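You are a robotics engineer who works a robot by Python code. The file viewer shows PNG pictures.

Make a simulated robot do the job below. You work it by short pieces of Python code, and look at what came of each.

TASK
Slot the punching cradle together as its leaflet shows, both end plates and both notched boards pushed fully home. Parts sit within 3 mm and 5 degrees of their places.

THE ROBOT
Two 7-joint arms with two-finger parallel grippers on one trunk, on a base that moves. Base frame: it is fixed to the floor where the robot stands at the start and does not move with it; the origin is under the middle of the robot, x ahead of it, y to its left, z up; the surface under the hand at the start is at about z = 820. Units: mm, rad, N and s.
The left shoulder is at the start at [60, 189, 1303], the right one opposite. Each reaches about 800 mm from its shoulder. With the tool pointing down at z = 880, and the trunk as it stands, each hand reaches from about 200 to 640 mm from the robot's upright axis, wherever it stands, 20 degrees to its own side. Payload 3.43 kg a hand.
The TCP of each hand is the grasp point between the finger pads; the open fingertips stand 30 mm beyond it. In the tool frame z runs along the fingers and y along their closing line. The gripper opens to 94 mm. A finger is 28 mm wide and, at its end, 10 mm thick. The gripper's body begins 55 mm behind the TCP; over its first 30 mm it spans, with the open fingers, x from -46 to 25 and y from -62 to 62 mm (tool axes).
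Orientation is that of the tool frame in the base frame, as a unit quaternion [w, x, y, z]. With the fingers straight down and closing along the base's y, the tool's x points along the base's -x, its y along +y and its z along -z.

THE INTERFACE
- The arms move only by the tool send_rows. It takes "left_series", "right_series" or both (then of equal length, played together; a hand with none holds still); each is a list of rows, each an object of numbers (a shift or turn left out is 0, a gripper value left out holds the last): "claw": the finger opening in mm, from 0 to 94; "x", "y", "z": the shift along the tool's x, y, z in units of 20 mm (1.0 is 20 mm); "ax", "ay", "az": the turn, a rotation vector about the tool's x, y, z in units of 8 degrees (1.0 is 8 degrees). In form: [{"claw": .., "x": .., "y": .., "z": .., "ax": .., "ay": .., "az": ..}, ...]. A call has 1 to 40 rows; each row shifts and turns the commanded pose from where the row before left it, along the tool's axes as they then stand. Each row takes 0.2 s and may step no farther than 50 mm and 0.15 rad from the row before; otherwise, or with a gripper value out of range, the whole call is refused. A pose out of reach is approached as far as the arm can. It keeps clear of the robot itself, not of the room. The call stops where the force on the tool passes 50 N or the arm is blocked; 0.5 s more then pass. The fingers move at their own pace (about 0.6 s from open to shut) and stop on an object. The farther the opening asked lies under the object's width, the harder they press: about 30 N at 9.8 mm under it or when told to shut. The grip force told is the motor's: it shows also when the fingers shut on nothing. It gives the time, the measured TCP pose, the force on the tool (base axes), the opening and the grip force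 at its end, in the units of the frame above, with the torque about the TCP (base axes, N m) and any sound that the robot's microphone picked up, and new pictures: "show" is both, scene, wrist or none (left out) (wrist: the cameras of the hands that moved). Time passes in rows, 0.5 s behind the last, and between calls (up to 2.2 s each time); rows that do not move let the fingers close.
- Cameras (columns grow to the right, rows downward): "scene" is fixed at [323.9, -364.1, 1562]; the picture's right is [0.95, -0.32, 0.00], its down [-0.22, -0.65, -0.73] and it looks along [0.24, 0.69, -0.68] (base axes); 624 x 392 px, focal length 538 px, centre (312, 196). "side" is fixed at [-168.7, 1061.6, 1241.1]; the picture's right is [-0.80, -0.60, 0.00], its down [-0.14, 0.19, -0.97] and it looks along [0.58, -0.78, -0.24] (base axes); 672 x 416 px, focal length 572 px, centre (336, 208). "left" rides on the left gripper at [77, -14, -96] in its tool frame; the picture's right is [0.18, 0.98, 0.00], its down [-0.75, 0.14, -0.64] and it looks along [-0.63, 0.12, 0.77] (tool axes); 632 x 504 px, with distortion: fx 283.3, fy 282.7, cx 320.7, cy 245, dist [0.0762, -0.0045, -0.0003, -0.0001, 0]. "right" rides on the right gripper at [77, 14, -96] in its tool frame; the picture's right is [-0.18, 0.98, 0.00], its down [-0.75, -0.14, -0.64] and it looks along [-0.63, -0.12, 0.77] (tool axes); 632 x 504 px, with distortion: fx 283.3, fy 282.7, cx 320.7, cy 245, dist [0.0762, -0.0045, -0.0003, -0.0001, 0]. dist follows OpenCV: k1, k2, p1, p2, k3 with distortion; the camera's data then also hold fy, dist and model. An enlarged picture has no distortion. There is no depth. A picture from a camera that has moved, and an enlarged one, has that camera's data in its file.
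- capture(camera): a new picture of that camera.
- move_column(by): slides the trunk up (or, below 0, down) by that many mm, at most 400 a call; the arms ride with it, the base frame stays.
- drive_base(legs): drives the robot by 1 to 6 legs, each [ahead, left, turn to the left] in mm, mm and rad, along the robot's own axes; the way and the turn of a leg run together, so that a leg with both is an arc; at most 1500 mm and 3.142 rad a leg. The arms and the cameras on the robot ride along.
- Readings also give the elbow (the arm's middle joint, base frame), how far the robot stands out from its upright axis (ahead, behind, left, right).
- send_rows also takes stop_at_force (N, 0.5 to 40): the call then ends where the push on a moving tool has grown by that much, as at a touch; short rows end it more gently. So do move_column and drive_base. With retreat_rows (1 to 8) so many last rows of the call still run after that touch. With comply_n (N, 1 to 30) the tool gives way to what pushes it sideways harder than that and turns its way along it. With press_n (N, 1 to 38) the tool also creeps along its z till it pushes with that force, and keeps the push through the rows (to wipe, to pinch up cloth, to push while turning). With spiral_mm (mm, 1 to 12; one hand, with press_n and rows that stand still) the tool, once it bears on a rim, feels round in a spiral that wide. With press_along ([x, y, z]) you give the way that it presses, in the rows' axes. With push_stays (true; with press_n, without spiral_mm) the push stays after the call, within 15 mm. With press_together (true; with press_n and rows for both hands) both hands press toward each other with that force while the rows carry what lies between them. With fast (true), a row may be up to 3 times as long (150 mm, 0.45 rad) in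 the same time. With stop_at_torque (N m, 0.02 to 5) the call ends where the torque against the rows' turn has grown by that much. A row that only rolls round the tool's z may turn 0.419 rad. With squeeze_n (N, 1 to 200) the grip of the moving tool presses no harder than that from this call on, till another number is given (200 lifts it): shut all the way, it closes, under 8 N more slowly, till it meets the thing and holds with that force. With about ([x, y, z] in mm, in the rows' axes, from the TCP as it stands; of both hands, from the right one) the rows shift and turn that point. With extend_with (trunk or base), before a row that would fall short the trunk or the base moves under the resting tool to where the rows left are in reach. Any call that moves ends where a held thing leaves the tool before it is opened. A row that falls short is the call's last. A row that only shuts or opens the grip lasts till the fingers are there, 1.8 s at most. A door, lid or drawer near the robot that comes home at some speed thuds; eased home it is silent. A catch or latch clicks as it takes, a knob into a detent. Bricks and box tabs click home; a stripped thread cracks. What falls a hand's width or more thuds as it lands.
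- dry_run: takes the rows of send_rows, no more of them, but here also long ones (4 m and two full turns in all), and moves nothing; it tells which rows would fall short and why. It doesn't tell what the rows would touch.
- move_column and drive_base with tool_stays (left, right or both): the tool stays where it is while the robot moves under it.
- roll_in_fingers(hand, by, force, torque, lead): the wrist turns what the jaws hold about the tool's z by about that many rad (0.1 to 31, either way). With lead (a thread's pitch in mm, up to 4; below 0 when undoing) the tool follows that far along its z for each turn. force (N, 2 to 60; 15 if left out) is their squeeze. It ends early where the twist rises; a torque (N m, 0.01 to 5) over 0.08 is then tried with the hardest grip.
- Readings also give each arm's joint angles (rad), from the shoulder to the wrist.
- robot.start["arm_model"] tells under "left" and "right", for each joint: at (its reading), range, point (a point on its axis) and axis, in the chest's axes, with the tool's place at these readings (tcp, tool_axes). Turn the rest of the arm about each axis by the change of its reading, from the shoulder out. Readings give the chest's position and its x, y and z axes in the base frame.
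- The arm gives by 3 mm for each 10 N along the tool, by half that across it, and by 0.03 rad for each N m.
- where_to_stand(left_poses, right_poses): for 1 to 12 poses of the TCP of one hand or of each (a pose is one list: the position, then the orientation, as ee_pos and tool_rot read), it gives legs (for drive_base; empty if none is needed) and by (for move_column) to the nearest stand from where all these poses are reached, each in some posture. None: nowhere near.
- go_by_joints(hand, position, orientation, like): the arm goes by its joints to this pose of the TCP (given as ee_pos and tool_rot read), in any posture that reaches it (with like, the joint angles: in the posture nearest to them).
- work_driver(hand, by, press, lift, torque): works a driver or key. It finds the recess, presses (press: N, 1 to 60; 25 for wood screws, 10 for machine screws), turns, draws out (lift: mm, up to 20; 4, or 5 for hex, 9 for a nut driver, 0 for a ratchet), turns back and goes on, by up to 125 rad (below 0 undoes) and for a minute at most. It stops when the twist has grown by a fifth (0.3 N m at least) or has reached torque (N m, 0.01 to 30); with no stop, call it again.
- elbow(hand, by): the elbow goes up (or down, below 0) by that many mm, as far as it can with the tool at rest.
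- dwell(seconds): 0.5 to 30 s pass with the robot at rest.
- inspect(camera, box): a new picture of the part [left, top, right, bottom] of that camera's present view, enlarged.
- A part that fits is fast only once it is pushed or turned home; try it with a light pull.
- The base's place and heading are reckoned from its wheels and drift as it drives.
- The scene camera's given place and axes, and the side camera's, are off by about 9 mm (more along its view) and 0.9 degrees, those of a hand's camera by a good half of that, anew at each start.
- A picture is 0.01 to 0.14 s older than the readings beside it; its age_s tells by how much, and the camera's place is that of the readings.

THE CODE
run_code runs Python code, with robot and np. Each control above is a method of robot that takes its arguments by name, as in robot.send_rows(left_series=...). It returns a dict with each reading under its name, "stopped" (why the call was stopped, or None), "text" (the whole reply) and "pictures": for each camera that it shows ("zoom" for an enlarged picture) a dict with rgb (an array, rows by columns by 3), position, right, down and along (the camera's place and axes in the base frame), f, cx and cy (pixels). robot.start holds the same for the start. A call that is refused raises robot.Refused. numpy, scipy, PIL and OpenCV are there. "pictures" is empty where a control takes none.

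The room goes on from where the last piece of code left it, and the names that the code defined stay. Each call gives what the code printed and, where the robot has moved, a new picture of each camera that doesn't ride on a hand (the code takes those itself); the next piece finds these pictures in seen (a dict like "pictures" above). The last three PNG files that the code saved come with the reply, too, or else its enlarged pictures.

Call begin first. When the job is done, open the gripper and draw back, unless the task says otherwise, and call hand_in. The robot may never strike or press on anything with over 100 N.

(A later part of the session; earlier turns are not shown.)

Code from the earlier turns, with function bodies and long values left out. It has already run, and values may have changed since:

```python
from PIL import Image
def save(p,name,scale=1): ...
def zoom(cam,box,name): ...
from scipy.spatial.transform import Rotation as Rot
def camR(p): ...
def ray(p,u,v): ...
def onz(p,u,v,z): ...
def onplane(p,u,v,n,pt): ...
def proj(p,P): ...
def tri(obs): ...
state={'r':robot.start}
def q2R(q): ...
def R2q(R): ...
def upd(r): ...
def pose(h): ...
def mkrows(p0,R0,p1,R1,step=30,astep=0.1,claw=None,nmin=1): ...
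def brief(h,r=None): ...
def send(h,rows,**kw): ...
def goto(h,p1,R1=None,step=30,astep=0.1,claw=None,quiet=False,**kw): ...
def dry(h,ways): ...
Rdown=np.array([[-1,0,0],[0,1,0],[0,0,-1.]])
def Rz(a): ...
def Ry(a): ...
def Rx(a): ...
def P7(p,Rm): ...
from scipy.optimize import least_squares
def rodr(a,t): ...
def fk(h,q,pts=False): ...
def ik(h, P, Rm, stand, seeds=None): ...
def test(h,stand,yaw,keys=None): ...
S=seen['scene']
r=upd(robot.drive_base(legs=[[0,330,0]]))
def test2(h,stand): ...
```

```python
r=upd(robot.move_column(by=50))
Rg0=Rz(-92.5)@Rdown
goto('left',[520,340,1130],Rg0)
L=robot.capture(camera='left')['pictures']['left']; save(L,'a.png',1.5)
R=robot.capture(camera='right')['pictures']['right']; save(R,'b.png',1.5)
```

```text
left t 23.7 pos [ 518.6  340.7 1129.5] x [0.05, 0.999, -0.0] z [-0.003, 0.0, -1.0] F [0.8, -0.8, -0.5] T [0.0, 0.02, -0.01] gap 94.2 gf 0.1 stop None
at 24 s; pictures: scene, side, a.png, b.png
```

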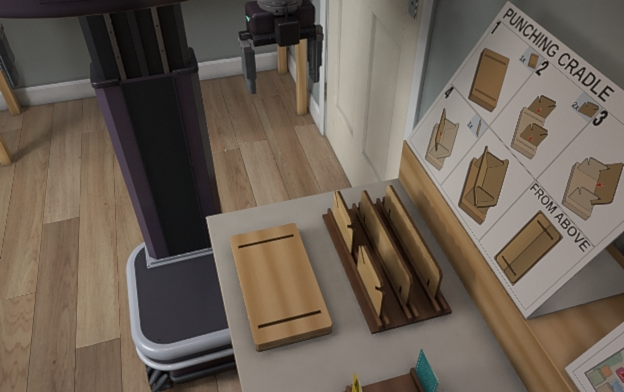

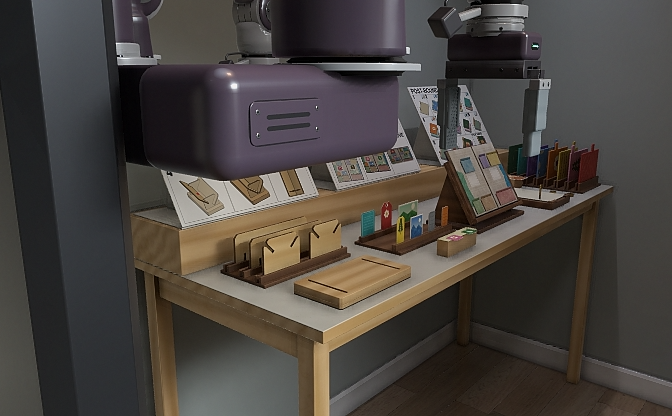

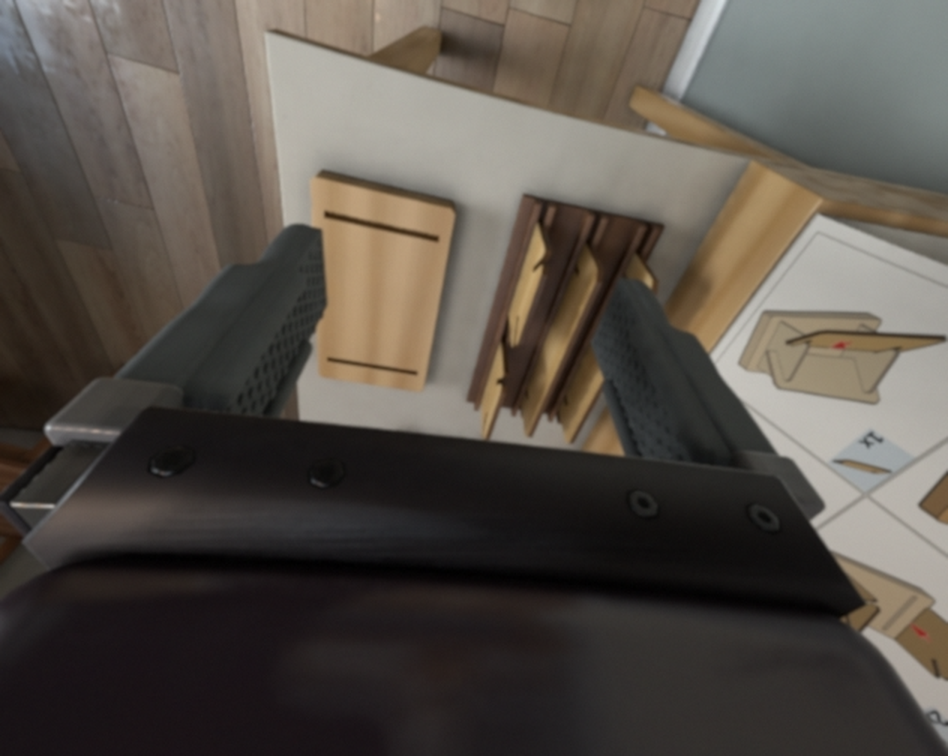

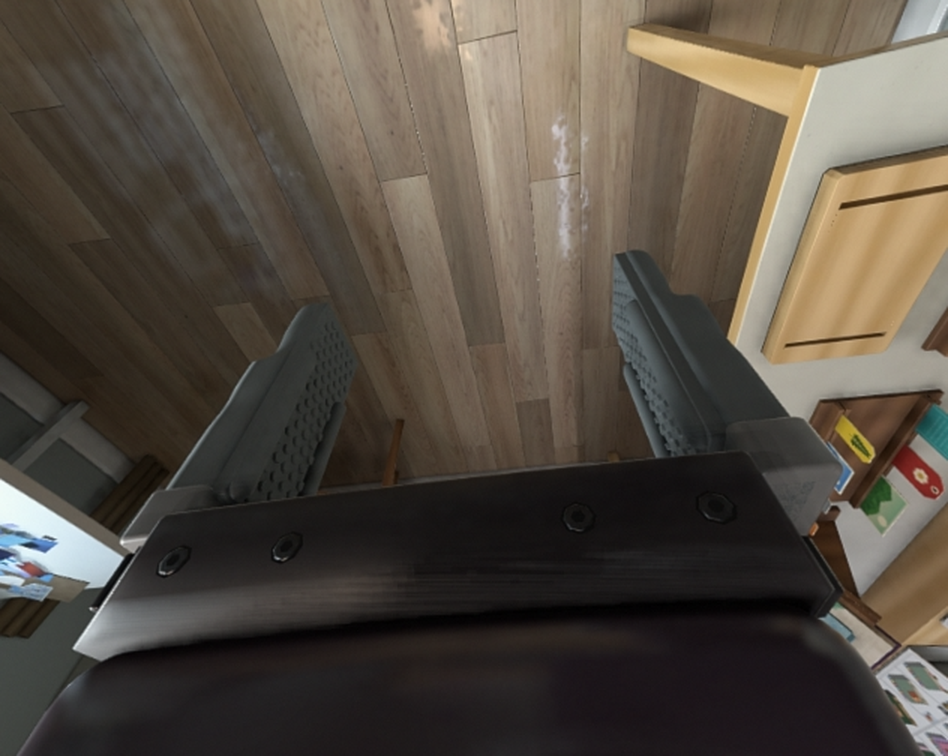

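```python
print('corner',tri([(L,267/1.5,33/1.5),(R,818/1.5,68/1.5)]))
print('leg foot',onz(L,440/1.5,30/1.5,0),onz(R,630/1.5,28/1.5,0), 'edge far',onz(L,750/1.5,160/1.5,820))
c,_=tri([(L,267/1.5,33/1.5),(R,818/1.5,68/1.5)])
gap=691-c[1]-230; print(gap)
if gap>55:
    r=upd(robot.drive_base(legs=[[35,10,0]])); print(r['robot x, y, heading'],r['stopped'],r['chest position'])
```

```text
corner (array([357.51, 373.73, 819.12]), [0.66, 0.66])
leg foot [425.38 349.61   0.  ] [405.84 351.64   0.  ] edge far [751.99 343.01 820.  ]
87.27103262023161
[332.7, 660.8, -1.638] None [331.0, 653.5, 1351.4]
at 25 s; pictures: scene, side
```

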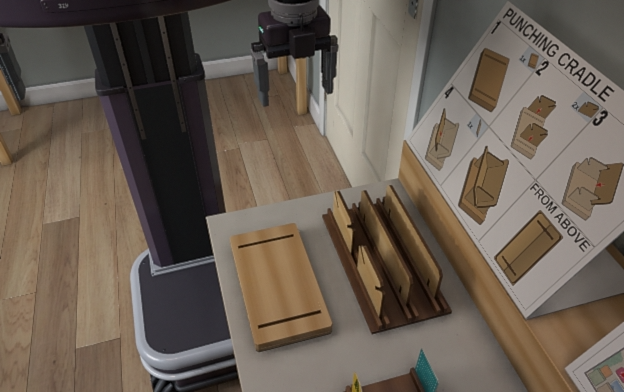

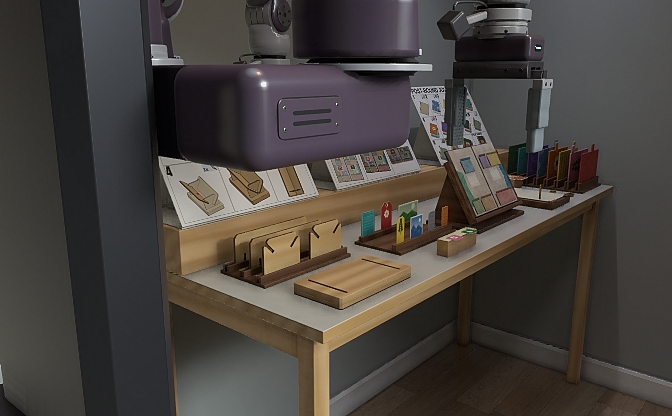

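```python
def zoomat(cam,pts,margin=10,minw=0):
    full=robot.capture(camera=cam); upd(full); p=full['pictures'][cam]
    H,W=p['rgb'].shape[:2]; uv=proj(p,pts)
    x0,y0=uv.min(0)-margin; x1,y1=uv.max(0)+margin
    cx,cy=(x0+x1)/2,(y0+y1)/2; w=max(x1-x0,(y1-y0)*W/H,minw,W/6); w=min(w,W); h=w*H/W
    cx=np.clip(cx,w/2,W-w/2); cy=np.clip(cy,h/2,H-h/2)
    box=[int(round(v)) for v in (cx-w/2,cy-h/2,cx+w/2,cy+h/2)]
    z=robot.inspect(camera=cam,box=box)['pictures']['zoom']; z['cam']=cam
    if cam in('left','right'): z['tool']=pose(cam)
    return z
def sheet(ims,name,cols=2):
    a=[np.asarray(i['rgb'] if isinstance(i,dict) else i) for i in ims]
    h=max(i.shape[0] for i in a);w=max(i.shape[1] for i in a);rows=(len(a)+cols-1)//cols
    o=np.zeros((h*rows,w*cols,3),np.uint8)
    for k,i in enumerate(a): o[(k//cols)*h:(k//cols)*h+i.shape[0],(k%cols)*w:(k%cols)*w+i.shape[1]]=i
    Image.fromarray(o).save(name)
print('slots',[onz(L,u/1.5,v/1.5,846) for u,v in ((326,214),(438,239),(328,359),(417,373))])
sl=np.array([onz(L,u/1.5,v/1.5,846) for u,v in ((326,214),(438,239),(328,359),(417,373))])
bc=sl.mean(0); print(bc)
views=[]
def look(yaw,off,z,c=None):
    c=bc if c is None else c
    Rm=Rz(yaw)@Rdown
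    goto('left',[c[0]+Rm[0,0]*off,c[1]+Rm[1,0]*off,z],Rm)
    robot.dwell(seconds=0.5)
look(-92,20,1010)
for s in (sl[:2],sl[2:]): views.append(zoomat('left',s,25))
look(-45,10,1010)
for s in (sl[:2],sl[2:]): views.append(zoomat('left',s,25))
look(0,-10,1010)
for s in (sl[:2],sl[2:]): views.append(zoomat('left',s,25))
sheet(views,'a.png',2)
```

```text
slots [array([392.44, 259.49, 846.  ]), array([491.61, 251.23, 846.  ]), array([377.78,  91.2 , 846.  ]), array([478.47,  83.81, 846.  ])]
[435.08 171.43 846.  ]
left t 27.1 pos [ 434.6  192.9 1010.6] x [0.031, 1.0, -0.001] z [0.001, -0.001, -1.0] F [0.9, 0.0, -0.4] T [-0.02, -0.02, 0.0] gap 94.2 gf 0.0 stop None
left t 29.9 pos [ 427.9  180.8 1009.9] x [-0.705, 0.709, -0.002] z [0.002, -0.001, -1.0] F [0.4, 0.6, -0.2] T [-0.04, 0.0, -0.02] gap 94.2 gf 0.1 stop None
left t 32.3 pos [ 445.2  169.9 1010.9] x [-1.0, -0.004, -0.0] z [-0.0, 0.004, -1.0] F [-0.3, -0.4, 0.2] T [-0.03, -0.01, -0.02] gap 94.2 gf 0.1 stop None
at 33 s; pictures: scene, side, a.png
```

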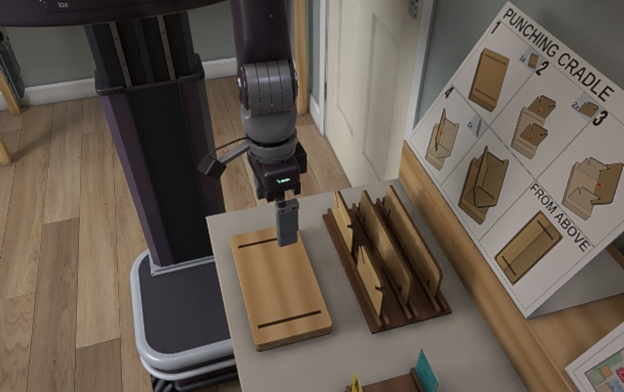

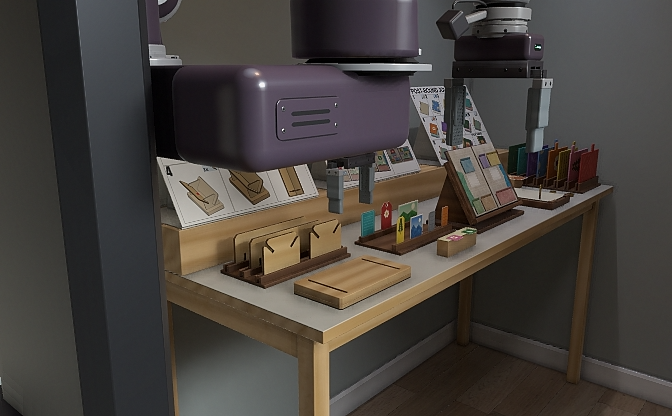

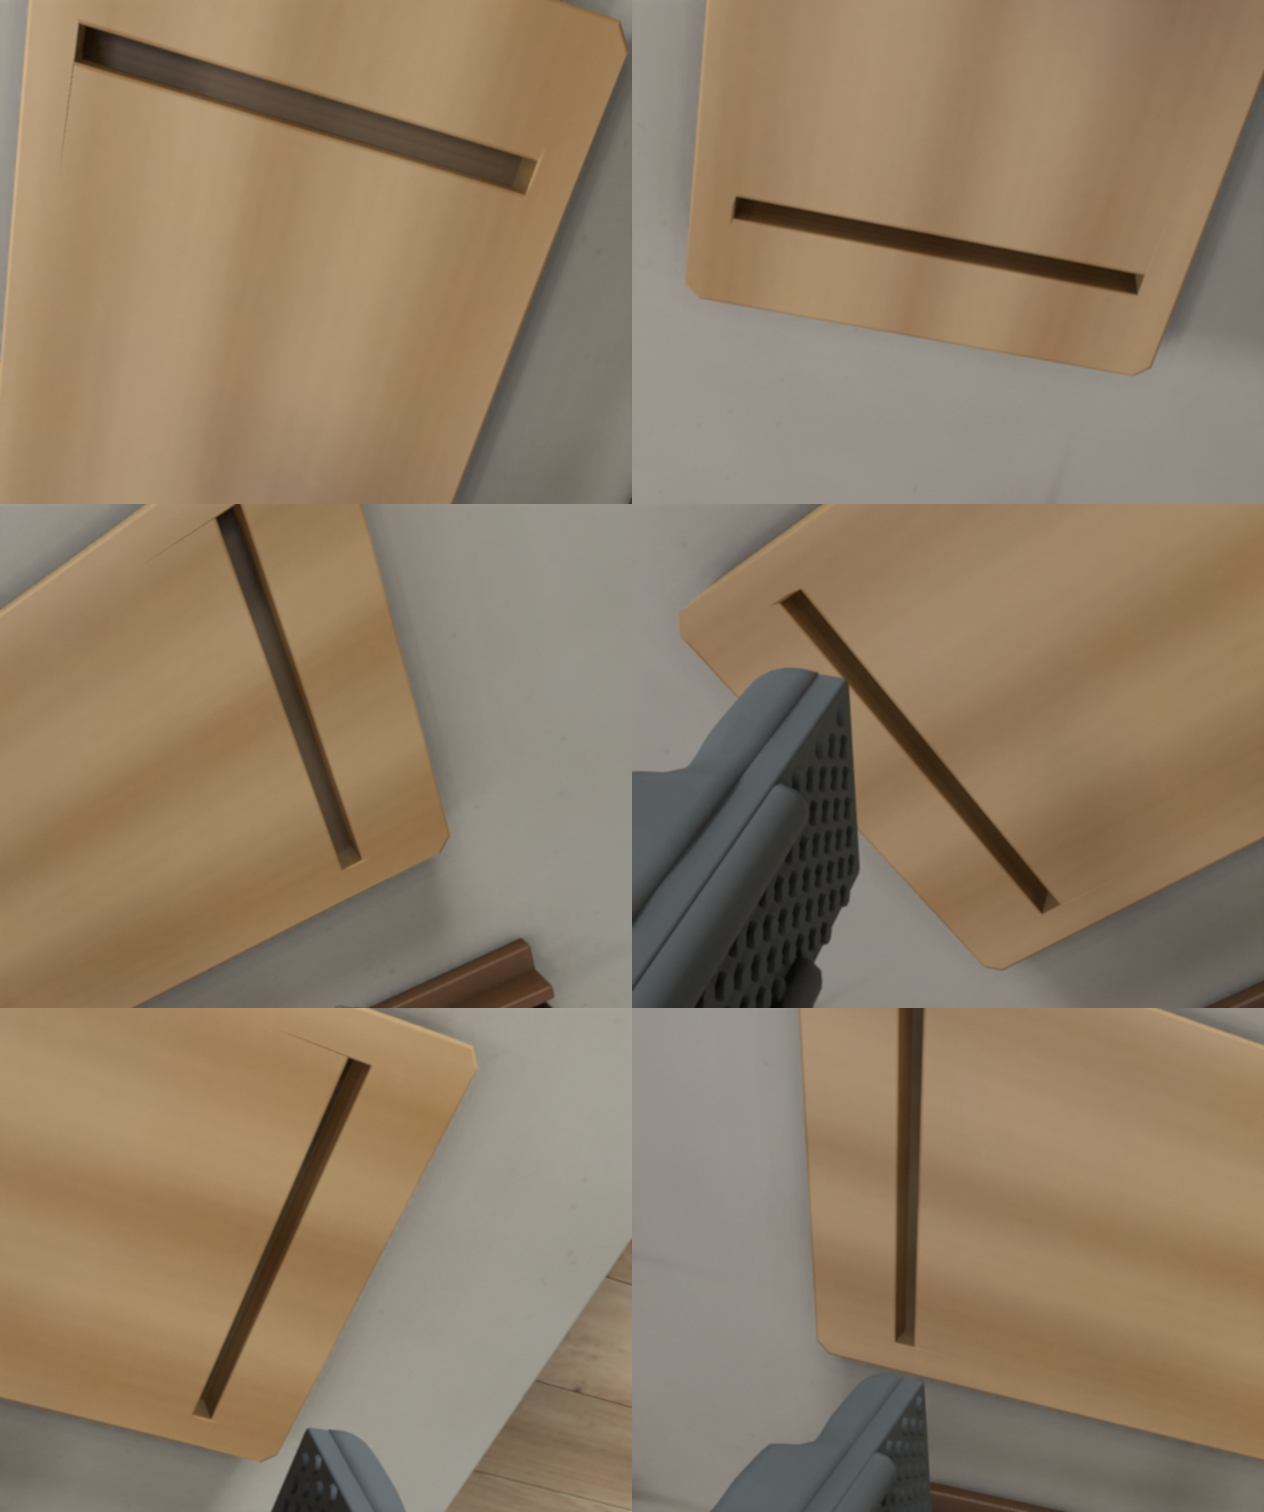

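```python
def lookR(Rm,target,dist=260,ang=22):
    # put the camera so that target lies ang degrees off tool z, at dist
    d=Rm@np.array([-np.sin(np.radians(ang)),0.05,np.cos(np.radians(ang))])
    camp=np.array(target)-d*dist; p=camp-Rm@np.array([77,-14,-96.])
    goto('left',p,Rm); upd(robot.dwell(seconds=0.5))
n0=len(views)
look(-92,20,1010)
look(-140,10,1020)
for s in (sl[:2],sl[2:]): views.append(zoomat('left',s,25))
look(-182,-15,1020)
for s in (sl[:2],sl[2:]): views.append(zoomat('left',s,25))
look(-92,20,1020)
lookR(Ry(-18)@Rz(-92)@Rdown,bc,290,25)
for s in (sl[:2],sl[2:]): views.append(zoomat('left',s,25))
lookR(Ry(18)@Rz(-92)@Rdown,bc,290,25)
for s in (sl[:2],sl[2:]): views.append(zoomat('left',s,25))
sheet(views[n0:],'a.png',2)
print(state['r']['left_joint angles'])
```

```text
left t 36.7 pos [ 434.6  189.4 1009.1] x [0.04, 0.999, -0.003] z [-0.0, -0.003, -1.0] F [0.1, 0.1, -0.3] T [0.01, 0.01, -0.02] gap 94.2 gf 0.1 stop None
left t 39.3 pos [ 443.   179.5 1019.7] x [0.765, 0.645, -0.005] z [-0.006, -0.0, -1.0] F [0.2, -0.9, -0.1] T [0.02, 0.0, 0.02] gap 94.2 gf 0.0 stop None
left t 41.7 pos [ 421.   171.4 1019.4] x [0.999, -0.04, 0.004] z [0.004, -0.0, -1.0] F [0.1, 0.6, -0.5] T [0.03, 0.03, 0.01] gap 94.2 gf 0.1 stop None
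left t 45.8 pos [ 434.4  191.8 1019.9] x [0.031, 1.0, 0.0] z [0.0, 0.0, -1.0] F [0.2, -0.9, -0.1] T [0.01, 0.0, -0.02] gap 94.2 gf 0.1 stop None
left t 47.6 pos [ 387.9  217.2 1002.8] x [0.031, 0.999, 0.011] z [0.31, 0.0, -0.951] F [0.0, -0.7, -0.8] T [0.01, -0.01, -0.01] gap 94.2 gf 0.0 stop None
left t 50.1 pos [ 486.   217.4 1006.3] x [0.032, 0.999, -0.008] z [-0.31, 0.002, -0.951] F [0.4, -0.6, -1.2] T [-0.02, -0.02, 0.03] gap 94.2 gf 0.1 stop None
[0.164, 0.719, 0.735, 1.433, 0.85, 0.421, -0.941]
at 51 s; pictures: scene, side
```

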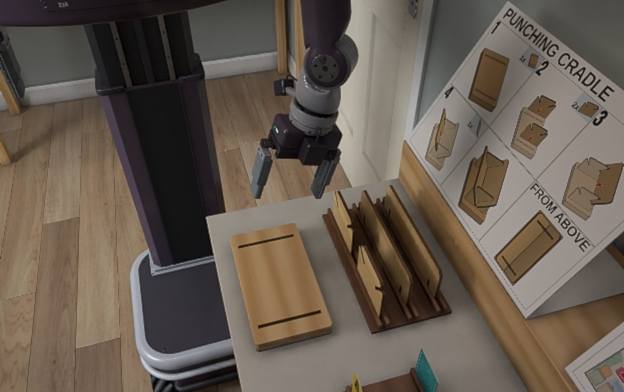

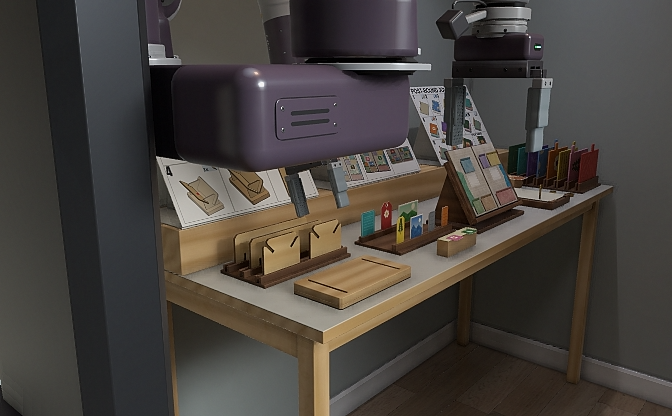

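View /workdir/runs/start0/a.png

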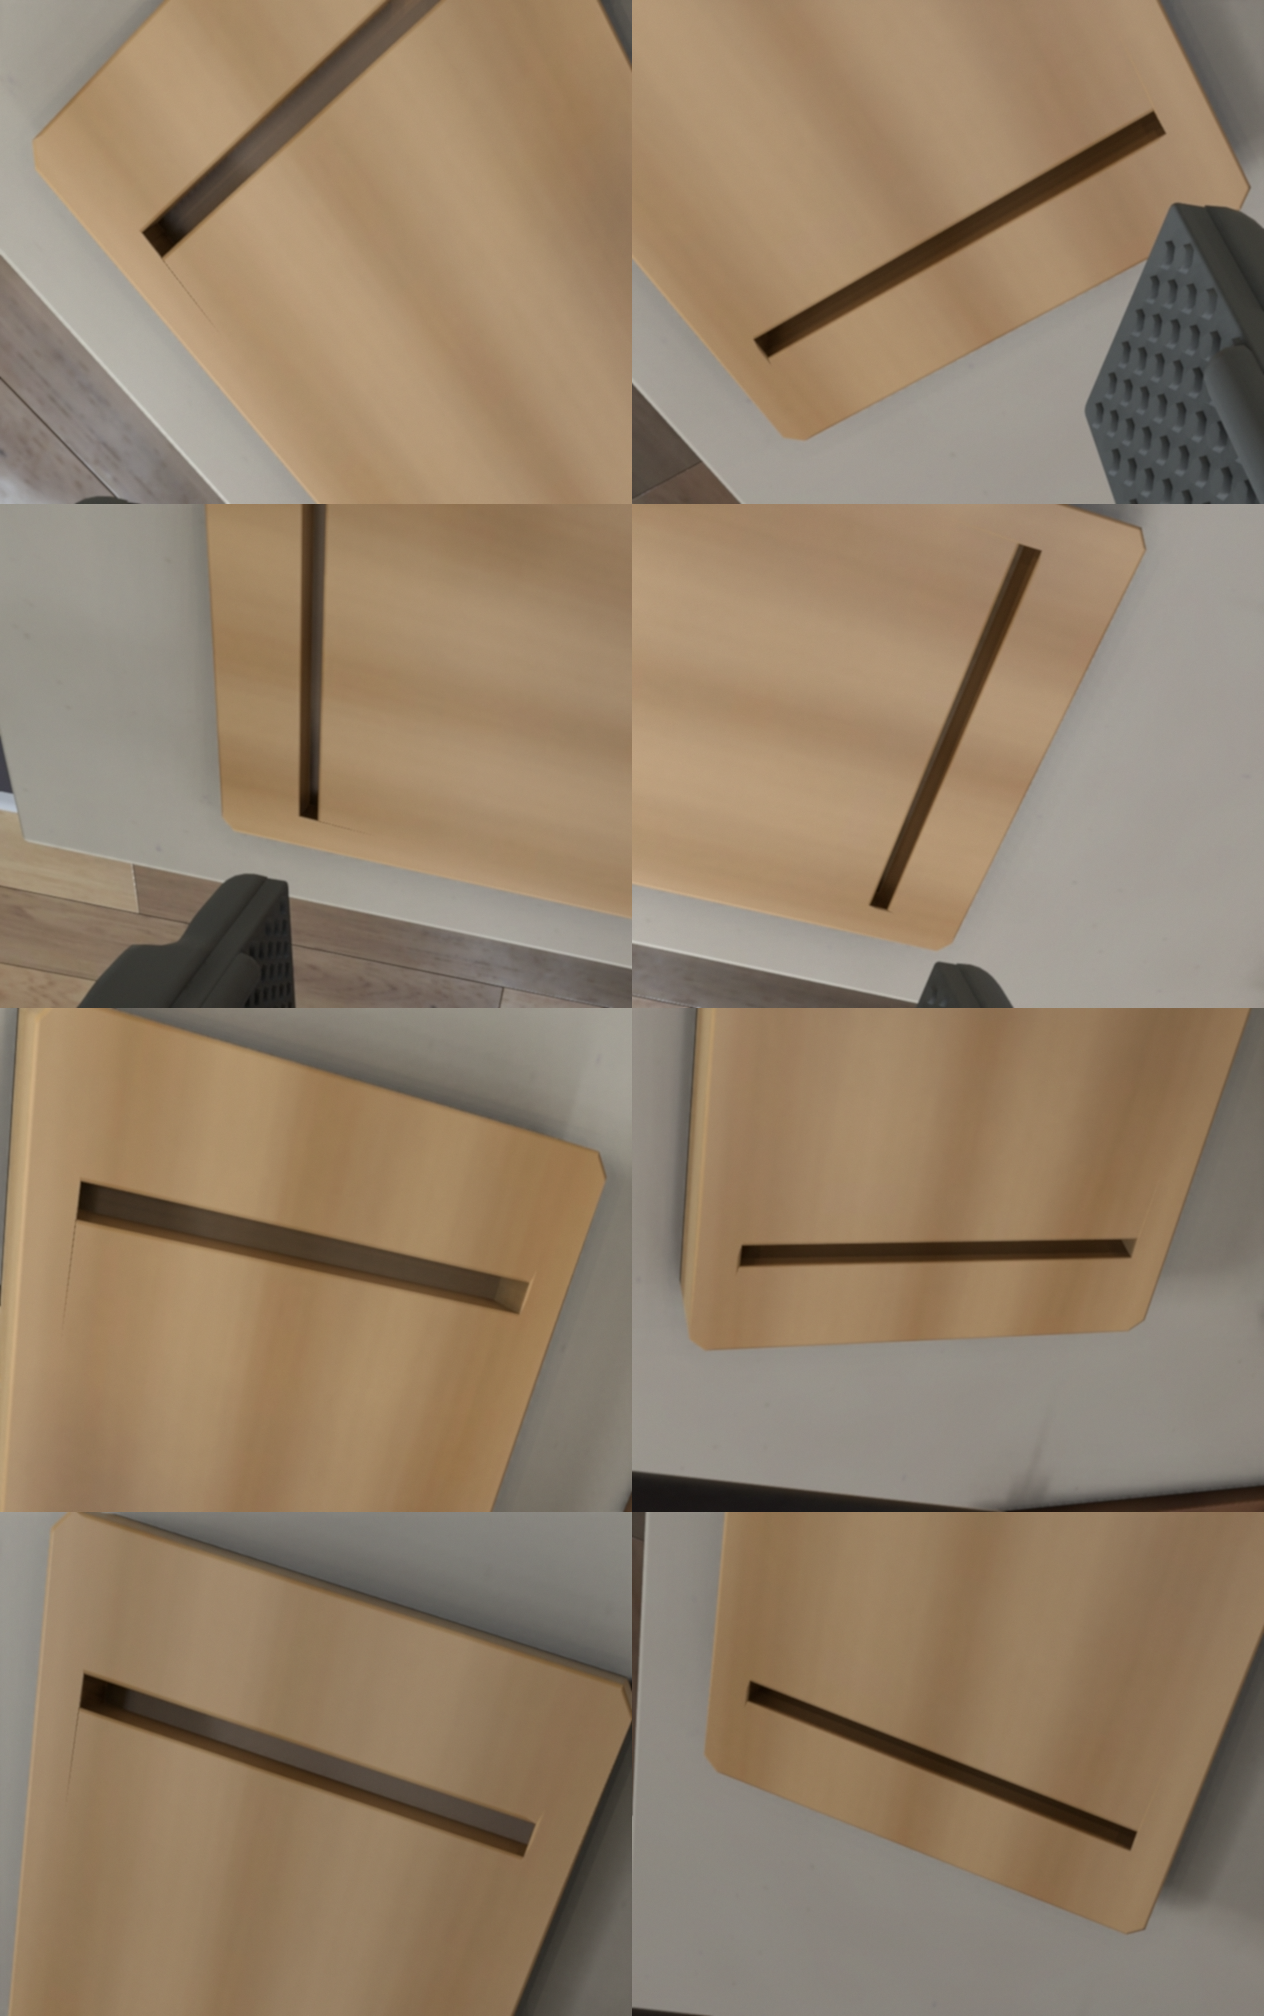

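```python
obs={0:[(79,23,-1,1),(75,62,-1,-1),(537,161,1,1),(524,194,1,-1)],
1:[(104,197,-1,1),(101,218,-1,-1),(511,274,1,1),(505,294,1,-1)],
2:[(217,15,-1,-1),(361,356,1,1),(342,365,1,-1)],
3:[(169,86,-1,1),(148,98,-1,-1),(428,401,1,1),(410,409,1,-1)],
4:[(349,49,-1,-1),(371,58,-1,1),(193,406,1,-1),(212,410,1,1)],
5:[(264,334,1,-1),(282,338,1,1)],
6:[(142,232,-1,1),(163,257,-1,-1)],
7:[(122,339,-1,1),(137,358,-1,-1),(522,111,1,1),(534,133,1,-1)],
8:[(299,312,-1,1),(318,316,-1,-1)],
9:[(387,40,1,1),(409,47,1,-1),(238,401,-1,1),(256,406,-1,-1)],
10:[(81,173,-1,1),(77,211,-1,-1),(529,274,1,1),(518,306,1,-1)],
11:[(110,238,-1,1),(108,259,-1,-1),(503,230,1,1),(498,249,1,-1)],
12:[(84,161,-1,1),(80,195,-1,-1),(536,311,1,1),(523,345,1,-1)],
13:[(119,169,-1,1),(116,189,-1,-1),(505,320,1,1),(498,339,1,-1)]}
def fixcam(p,c):
    q=dict(p); R0=camR(p); u,_,vt=np.linalg.svd(R0); R0=u@vt
    R1=Rot.from_rotvec(np.array(c[3:6])/1000).as_matrix()@R0
    q['position']=np.array(p['position'])+R0.T@np.array(c[:3]); q['right'],q['down'],q['along']=R1
    return q
def resid(x):
    c=x[:6];O=x[6:9];Rb=Rz(x[9]);L_,W_,Pt=x[10:13];out=[]
    for k,l in obs.items():
        q=fixcam(views[k],c); s=1 if k%2==0 else -1
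        P=np.array([O+Rb@np.array([a*L_/2,s*Pt/2+b*W_/2,0]) for _,_,a,b in l])
        dist=np.linalg.norm(P-q['position'],axis=1)
        out.append(((proj(q,P)-np.array(l)[:,:2])*dist[:,None]/q['f']).ravel())
    return np.concatenate(out+[x[:3]/4*0.3,x[3:6]/9*0.3])
o=least_squares(resid,[0,0,0,0,0,0,435,171,846,-4.5,100,7,168])
print(o.x,np.sqrt(np.mean(o.fun**2)))
i=0
for k,l in obs.items():
    print(k,o.fun[i:i+2*len(l)].round(2)); i+=2*len(l)
print(np.sqrt(np.diag(np.linalg.inv(o.jac.T@o.jac)))*0.3)
print({k:v for k,v in views[0].items() if k!='rgb'})
```

```text
[  2.23   5.75   1.49  -2.26  -3.19 -11.82 437.81 165.66 843.87  -5.09 102.47   6.44 169.5 ] 0.6000216470822692
0 [ 0.03  0.16  0.03 -0.09 -0.49  0.08 -0.16  0.07]
1 [-0.11 -0.1   0.06  0.12  0.06  0.35 -0.23  0.32]
2 [-0.35 -0.38  0.18 -0.21  0.05  0.19]
3 [-0.15 -0.28  0.12  0.25 -0.17  0.05 -0.18  0.47]
4 [-0.06  0.69  0.17  0.28  0.24  0.49  0.06  0.71]
5 [0.14 0.39 0.44 0.68]
6 [-0.56  0.35 -0.77  0.36]
7 [-1.11  0.07 -1.18 -0.12 -1.52  0.16 -1.54  0.43]
8 [ 1.25 -0.56  1.06 -0.47]
9 [ 0.81 -0.47  0.91 -0.56  0.66 -0.54  0.64 -0.88]
10 [ 0.02  0.78  0.08  0.86 -0.41  1.19 -0.12  0.88]
11 [-0.16  0.57 -0.18  0.66  0.22  1.05 -0.08  1.07]
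12 [ 0.28 -1.07  0.35 -1.01 -0.01 -1.25  0.23 -1.53]
13 [ 0.11 -0.91  0.3  -0.78  0.37 -1.16  0.36 -1.11]
[0.58 0.49 0.5  1.36 2.08 1.49 0.06 0.06 0.22 0.1  0.21 0.08 0.32]
{'position': array([ 422.2,  270.8, 1107.3]), 'right': array([ 0.99,  0.15, -0.  ]), 'down': array([ 0.12, -0.76,  0.64]), 'along': array([ 0.1 , -0.64, -0.77]), 'f': 990.6, 'cx': 240.4, 'cy': 830.4, 'age_s': 0.05, 'cam': 'left', 'tool': (array([ 434.6,  192.9, 1010.6]), array([[ 0.03,  1.  ,  0.  ],
       [ 1.  , -0.03, -0.  ],
       [-0.  ,  0.  , -1.  ]]))}
at 51 s; pictures: none, as the robot has not moved
```

```python
CAL={'left':o.x[:6].copy()}; BO=o.x[6:9].copy(); BY=o.x[9]; PITCH=o.x[12]
def Z(cam,pts,margin=15,minw=0):
    z=zoomat(cam,pts,margin,minw); z['raw']={k:z[k] for k in('position','right','down','along')}
    return fixcam(z,CAL[cam]) if cam in CAL else z
look(-92,20,1020)
rv=[]
pA=np.array([[575,280,920],[570,180,920],[575,280,835],[570,180,835]]); pB=pA+[-10,-135,0]
goto('left',[505,215,1010],Rz(-5)@Rdown); upd(robot.dwell(seconds=0.5))
rv.append(Z('left',pA)); 
goto('left',[495,85,1010],Rz(-5)@Rdown); upd(robot.dwell(seconds=0.5))
rv.append(Z('left',pB))
goto('left',[560,200,1020],Rz(-95)@Rdown); upd(robot.dwell(seconds=0.5))
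rv.append(Z('left',pA)); rv.append(Z('left',pB))
sheet(rv,'a.png',2)
```

```text
left t 51.9 pos [ 436.7  192.6 1019. ] x [0.037, 0.999, 0.0] z [0.003, -0.0, -1.0] F [0.4, -0.1, 0.5] T [-0.01, 0.02, -0.02] gap 94.2 gf 0.1 stop None
left t 56.1 pos [ 505.3  212.2 1011.8] x [-0.996, 0.086, 0.004] z [-0.004, -0.002, -1.0] F [0.4, -0.1, 0.3] T [-0.01, -0.01, 0.01] gap 94.2 gf 0.0 stop None
left t 58.0 pos [ 492.9   86.8 1007. ] x [-0.996, 0.09, 0.002] z [-0.002, 0.0, -1.0] F [-0.3, 0.1, -0.1] T [0.01, -0.02, 0.0] gap 94.2 gf 0.1 stop None
left t 62.1 pos [ 560.4  198.8 1019.7] x [0.089, 0.996, 0.0] z [0.003, -0.0, -1.0] F [0.0, 0.5, -0.1] T [-0.01, -0.03, 0.0] gap 94.2 gf 0.0 stop None
at 63 s; pictures: scene, side, a.png
```

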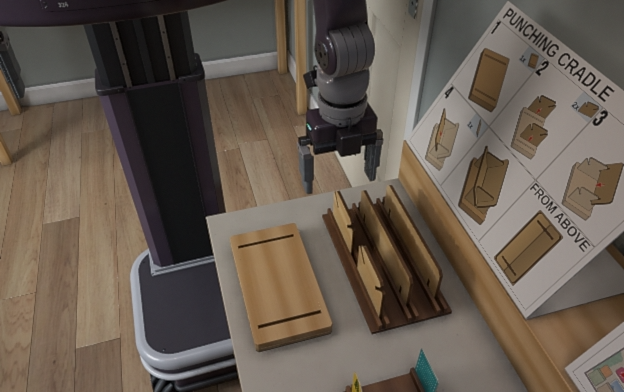

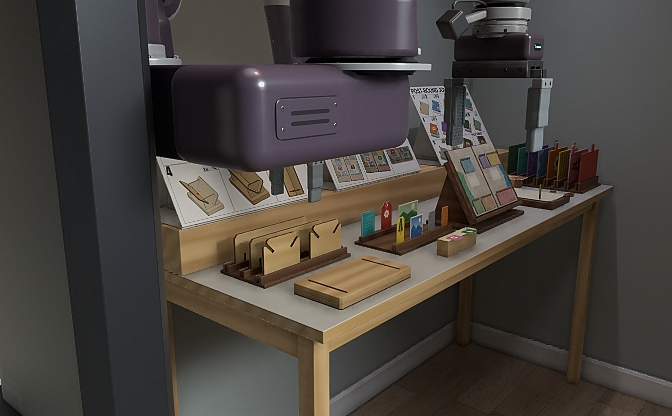

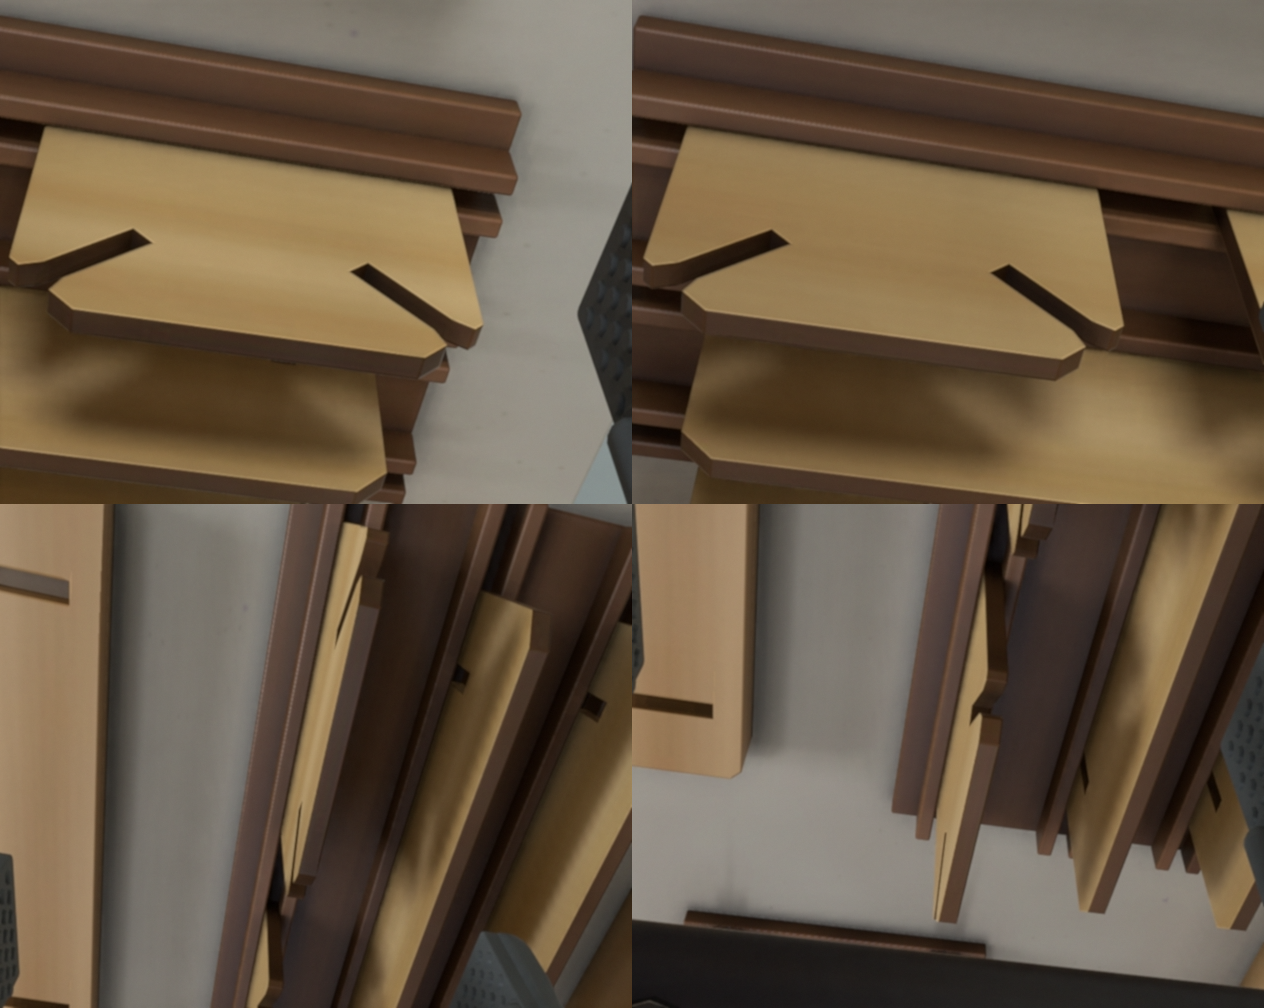

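```python
def insp(cam,box):
    z=robot.inspect(camera=cam,box=box)['pictures']['zoom']; z['cam']=cam; return z
fs=[insp('side',[215,212,327,281]),insp('side',[260,205,372,274]),insp('side',[290,250,415,327]),
    insp('scene',[222,205,332,274]),insp('scene',[240,290,350,359]),insp('scene',[315,178,425,247]),insp('scene',[345,240,455,309])]
sheet(fs[:3],'a.png',2); sheet(fs[3:],'b.png',2)
```

```text
at 63 s; pictures: a.png, b.png
```

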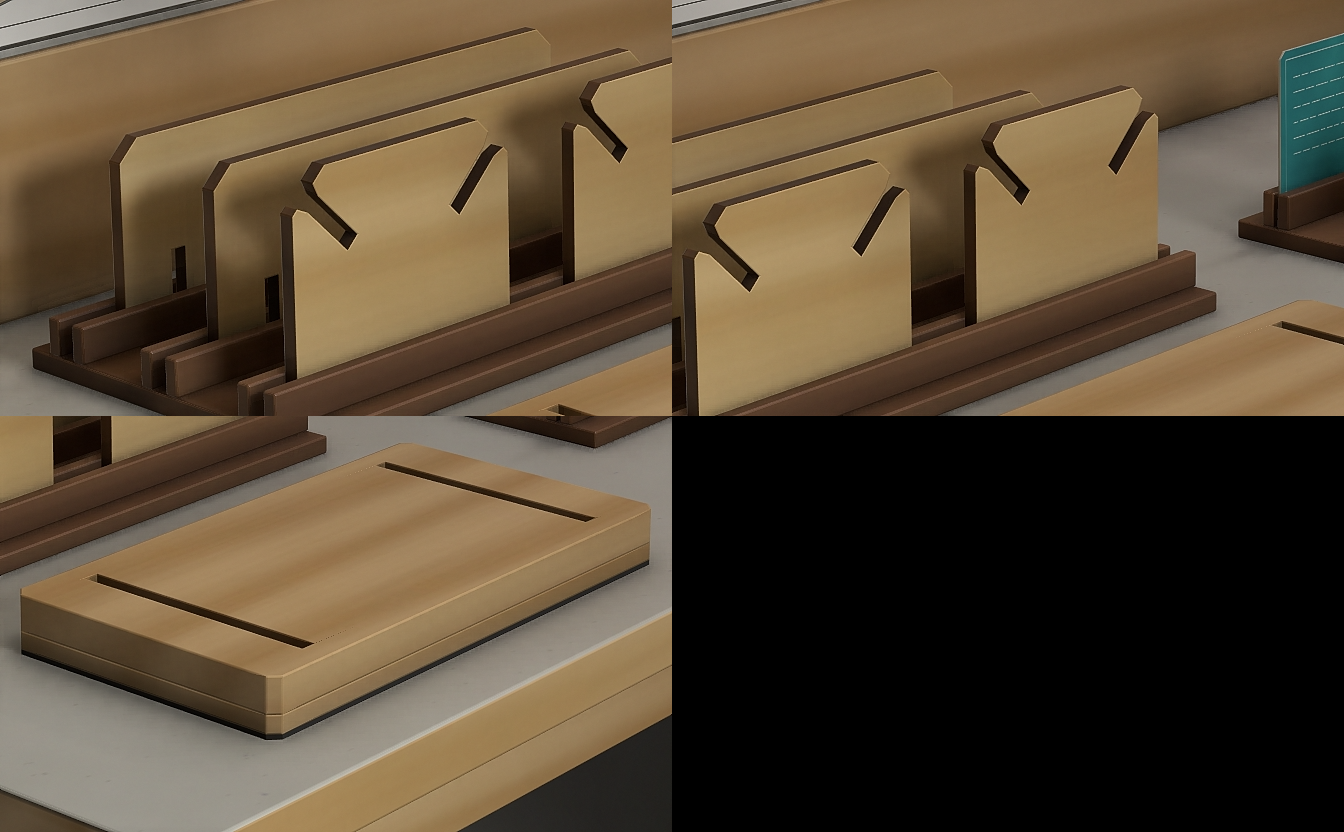

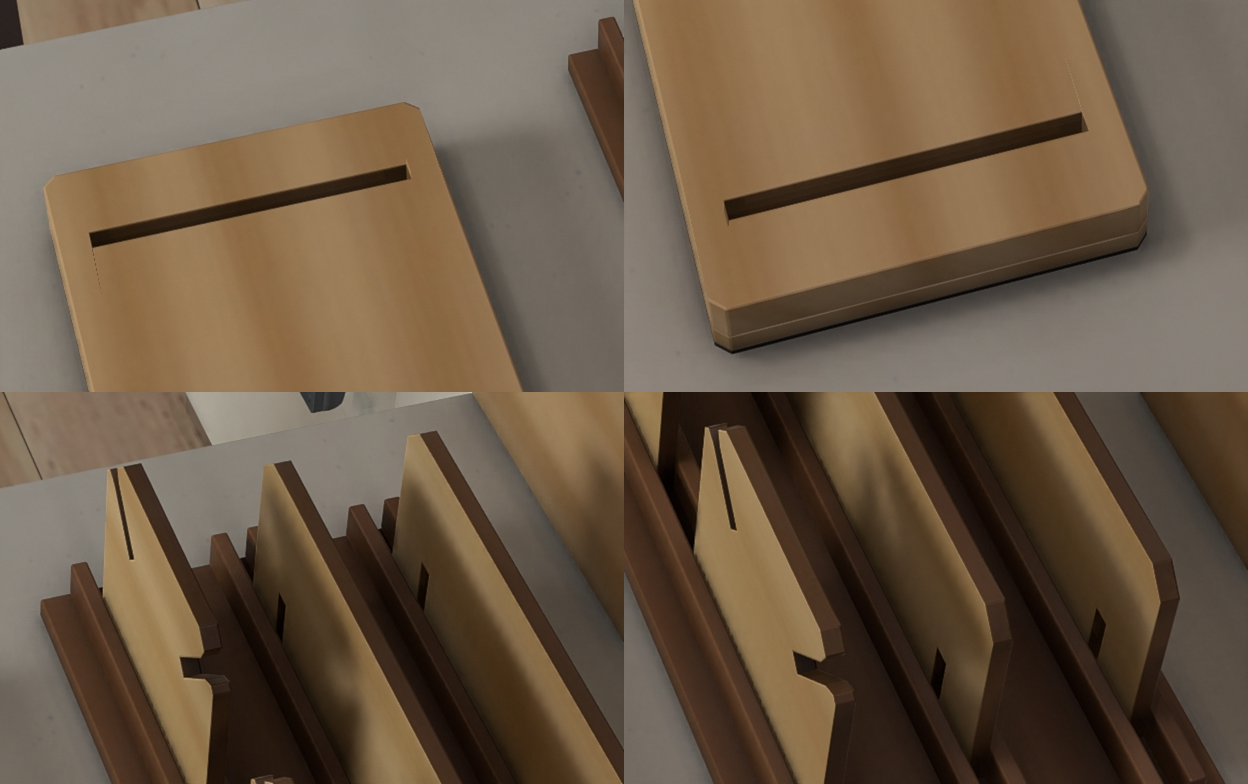

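```python
def B2W(u,v,w=0): return BO+Rz(BY)@np.array([u,v,w],float)
def W2B(P): return (np.array(P)-BO)@Rz(BY)
SL,SW=102.47,6.44
known=[(2,86,164,1,1,1),(2,98,158,1,1,-1),(2,304,232,1,-1,1),(2,315,228,1,-1,-1),(2,376,50,-1,1,1),(2,386,46,-1,1,-1),(2,587,105,-1,-1,1),(2,596,102,-1,-1,-1),
(3,89,234,1,-1,1),(3,92,248,1,-1,-1),(3,405,165,1,1,1),(3,411,179,1,1,-1),(4,100,202,-1,-1,1),(4,104,221,-1,-1,-1),(4,457,112,-1,1,1),(4,464,130,-1,1,-1)]
free={'Atop+':[('r0',426,358),('f0',324,163),('f1',55,205),('f5',128,74),('r2',362,102)],
'Atop-':[('r0',74,310),('f0',477,121),('f1',207,163),('f5',201,234),('r2',300,374)],
'As+lo':[('r0',368,264),('f0',349,250),('f1',80,292)],'As+up':[('r0',351,271),('f0',357,234),('f1',88,276)],
'As-lo':[('r0',133,229),('f0',458,213),('f1',189,256),('f5',184,284)],'As-up':[('r0',152,242),('f0',451,205),('f1',181,247),('f5',180,266)],
'Btop+':[('r1',431,359),('f1',330,125),('f0',600,83),('f6',103,38),('r3',349,240)],'Btop-':[('r1',74,311),('f1',463,88),('f6',197,237)],
'Bs+lo':[('r1',376,265),('f1',351,205)],'Bs+up':[('r1',359,272),('f1',357,190)],
'Bs-lo':[('r1',140,230),('f1',444,174),('f6',173,280)],'Bs-up':[('r1',158,244),('f1',437,166),('f6',169,260)],
'1top+':[('f0',229,162),('r0',356,490),('r2',529,146),('f5',275,72)],'1ch+':[('f0',215,192),('r0',386,472),('r2',532,106)],
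'1top-':[('f0',629,51),('r1',79,459),('f6',362,211)],'1ch-':[('r1',52,431),('f6',368,251)],
'2top+':[('f0',135,136),('f5',421,42)],'2top-':[('f0',538,30),('f6',529,170)]}
names=list(free)
def getv(k,cs): 
    if k[0]=='r': return rv[int(k[1:])]
    p=fs[int(k[1:])]; return fixcam(p,cs[p['cam']])
def res2(x):
    cs={'side':x[:6],'scene':x[6:12]}; V={k:getv(k,cs) for k in ['f%d'%i for i in range(7)]+['r%d'%i for i in range(4)]}; out=[]
    def e(q,P,u,v): return (proj(q,P)[0]-[u,v])*np.linalg.norm(P-q['position'])/q['f']
    for k,u,v,s,a,b in known: out.append(e(V['f%d'%k],B2W(a*SL/2,s*PITCH/2+b*SW/2),u,v))
    for i,nm in enumerate(names):
        for k,u,v in free[nm]: out.append(e(V[k],x[12+3*i:15+3*i],u,v)*(0.6 if k[0]=='r' else 1))
    return np.concatenate(out+[x[:12]/30*0.3])
x0=np.r_[np.zeros(12),np.concatenate([tri([(getv(k,{'side':np.zeros(6),'scene':np.zeros(6)}),u,v) for k,u,v in free[n]])[0] for n in names])]
o2=least_squares(res2,x0); print(o2.x[:12],np.sqrt(np.mean(o2.fun**2)),np.abs(o2.fun).max())
CAL['side']=o2.x[:6];CAL['scene']=o2.x[6:12]
PT={n:o2.x[12+3*i:15+3*i] for i,n in enumerate(names)}
for n in names: print(n,PT[n],W2B(PT[n]))
fsc=[fixcam(p,CAL[p['cam']]) for p in fs]
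```

```text
[ -9.83   1.65  -2.31  -3.14 -21.84  -1.13 -21.26   7.01 -22.59  16.14 -22.99 -35.85] 0.30013597231985906 1.1044288636913908
Atop+ [584.94 255.79 913.21] [138.55 102.84  69.34]
Atop- [578.25 184.25 912.73] [138.23  30.99  68.86]
As+lo [582.45 246.76 880.88] [136.87  93.62  37.02]
As+up [582.16 242.77 885.5 ] [136.94  89.63  41.63]
As-lo [578.33 194.45 881.26] [137.41  41.15  37.39]
As-up [578.47 198.41 885.34] [137.19  45.11  41.47]
Btop+ [572.53 121.5  913.44] [138.11 -32.02  69.57]
Btop- [565.52  49.1  913.44] [ 137.56 -104.76   69.57]
Bs+lo [570.93 111.51 881.28] [137.41 -42.11  37.41]
Bs+up [570.78 107.71 885.98] [137.59 -45.91  42.11]
Bs-lo [566.29  59.21 881.6 ] [137.42 -94.62  37.74]
Bs-up [566.72  63.25 885.59] [137.5  -90.56  41.72]
1top+ [634.03 249.51 902.97] [188.   100.94  59.1 ]
1ch+ [634.6  257.32 894.35] [187.88 108.77  50.48]
1top- [615.72  47.24 903.08] [ 187.73 -102.16   59.21]
1ch- [614.35  39.59 895.51] [ 187.04 -109.9    51.64]
2top+ [683.63 245.25 902.84] [237.79 101.11  58.97]
2top- [664.8   42.53 903.06] [ 237.03 -102.49   59.19]
at 63 s; pictures: none, as the robot has not moved
```

```python
eu,ev,ew=Rz(BY).T
print('thick A',W2B(onz(fsc[5],128,74,913.2)),W2B(onz(fsc[5],141,72,913.2)),W2B(onz(fsc[5],201,234,913.2)),W2B(onz(fsc[5],216,231,913.2)))
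print('thick 1',W2B(onz(fsc[6],362,211,903)),W2B(onz(fsc[6],378,207,903)),'2',W2B(onz(fsc[6],529,170,903)),W2B(onz(fsc[6],545,166,903)))
def onu(p,x,y,u): return W2B(onplane(p,x,y,eu,B2W(u,0)))
def onv(p,x,y,v): return W2B(onplane(p,x,y,ev,B2W(0,v)))
print('plate A outline (side)',[onu(fsc[0],x,y,137.6) for x,y in ((293,215),(299,209),(314,185),(297,376),(510,302),(509,154),(503,147),(489,133))])
print('notch 1',[onu(fsc[0],x,y,187.8) for x,y in ((265,277),(278,274))],[onu(fsc[6],x,y,187.8) for x,y in ((314,256),(321,269))])
print('notch 2',[onu(fsc[0],x,y,237.4) for x,y in ((172,250),(185,246))],[onu(fsc[6],x,y,237.4) for x,y in ((474,216),(482,230))])
print('rack',W2B(tri([(rv[0],520,103),(fsc[5],41,208)])[0]),W2B(tri([(rv[0],515,178),(fsc[5],71,172)])[0]))
c=W2B(onz(fsc[2],265,260,843.9));print(c,[onv(fsc[2],265,y,c[1]) for y in (298,318,323)])
RB=Rz(BY)
Rgr=RB@Rz(-90)@Rdown
print(Rgr)
goto('left',B2W(140.4,67.2,69.3+50),Rgr,claw=28); upd(robot.dwell(seconds=0.5)); brief('left')
a=Z('left',[B2W(140,110,69),B2W(140,30,69),B2W(140,67,110)],20); 
b=Z('scene',[B2W(140,110,69),B2W(140,30,69),B2W(140,67,120)],10); c=Z('side',[B2W(140,110,69),B2W(140,30,69),B2W(140,67,120)],10)
sheet([a,b,c],'a.png')
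```

```text
thick A [139.01 103.34  69.33] [143.19 103.02  69.33] [138.23  31.39  69.33] [142.9   31.27  69.33]
thick 1 [ 187.6  -102.15   59.13] [ 192.32 -102.14   59.13] 2 [ 237.23 -102.3    59.13] [ 242.05 -102.29   59.13]
plate A outline (side) [array([137.6 , 117.92,  54.94]), array([137.6 , 115.21,  56.38]), array([137.6 , 108.29,  63.1 ]), array([137.6 , 118.04,  -1.37]), array([137.6 ,  16.12,  -1.45]), array([137.6 ,  15.78,  53.42]), array([137.6 ,  18.75,  56.64]), array([137.6 ,  25.64,  63.25])]
notch 1 [array([187.8 ,  86.83,  14.52]), array([187.8 ,  80.78,  14.11])] [array([187.8 , -80.98,  11.5 ]), array([187.8 , -86.01,  11.82])]
notch 2 [array([237.4 ,  86.88,  13.74]), array([237.4 ,  80.82,  13.78])] [array([237.4 , -81.8 ,  12.68]), array([237.4 , -87.16,  12.8 ])]
rack [118.39 132.67 -15.6 ] [129.75 132.25  -0.05]
[-57.23 115.17   0.03] [array([-57.32, 115.17, -13.54]), array([-57.37, 115.17, -20.72]), array([-57.39, 115.17, -22.51])]
[[ 0.09  1.    0.  ]
 [ 1.   -0.09  0.  ]
 [ 0.    0.   -1.  ]]
left t 64.2 pos [582.  217.6 965.2] x [0.086, 0.996, -0.0] z [-0.003, 0.0, -1.0] F [0.4, -1.0, -0.3] T [0.02, -0.02, 0.02] gap 28.4 gf 0.0 stop None
left t 64.7 pos [582.  217.6 965.2] x [0.086, 0.996, -0.0] z [-0.003, 0.0, -1.0] F [-0.4, -0.1, -0.7] T [0.0, 0.0, -0.01] gap 28.4 gf 0.1 stop None
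at 65 s; pictures: scene, side, a.png
```

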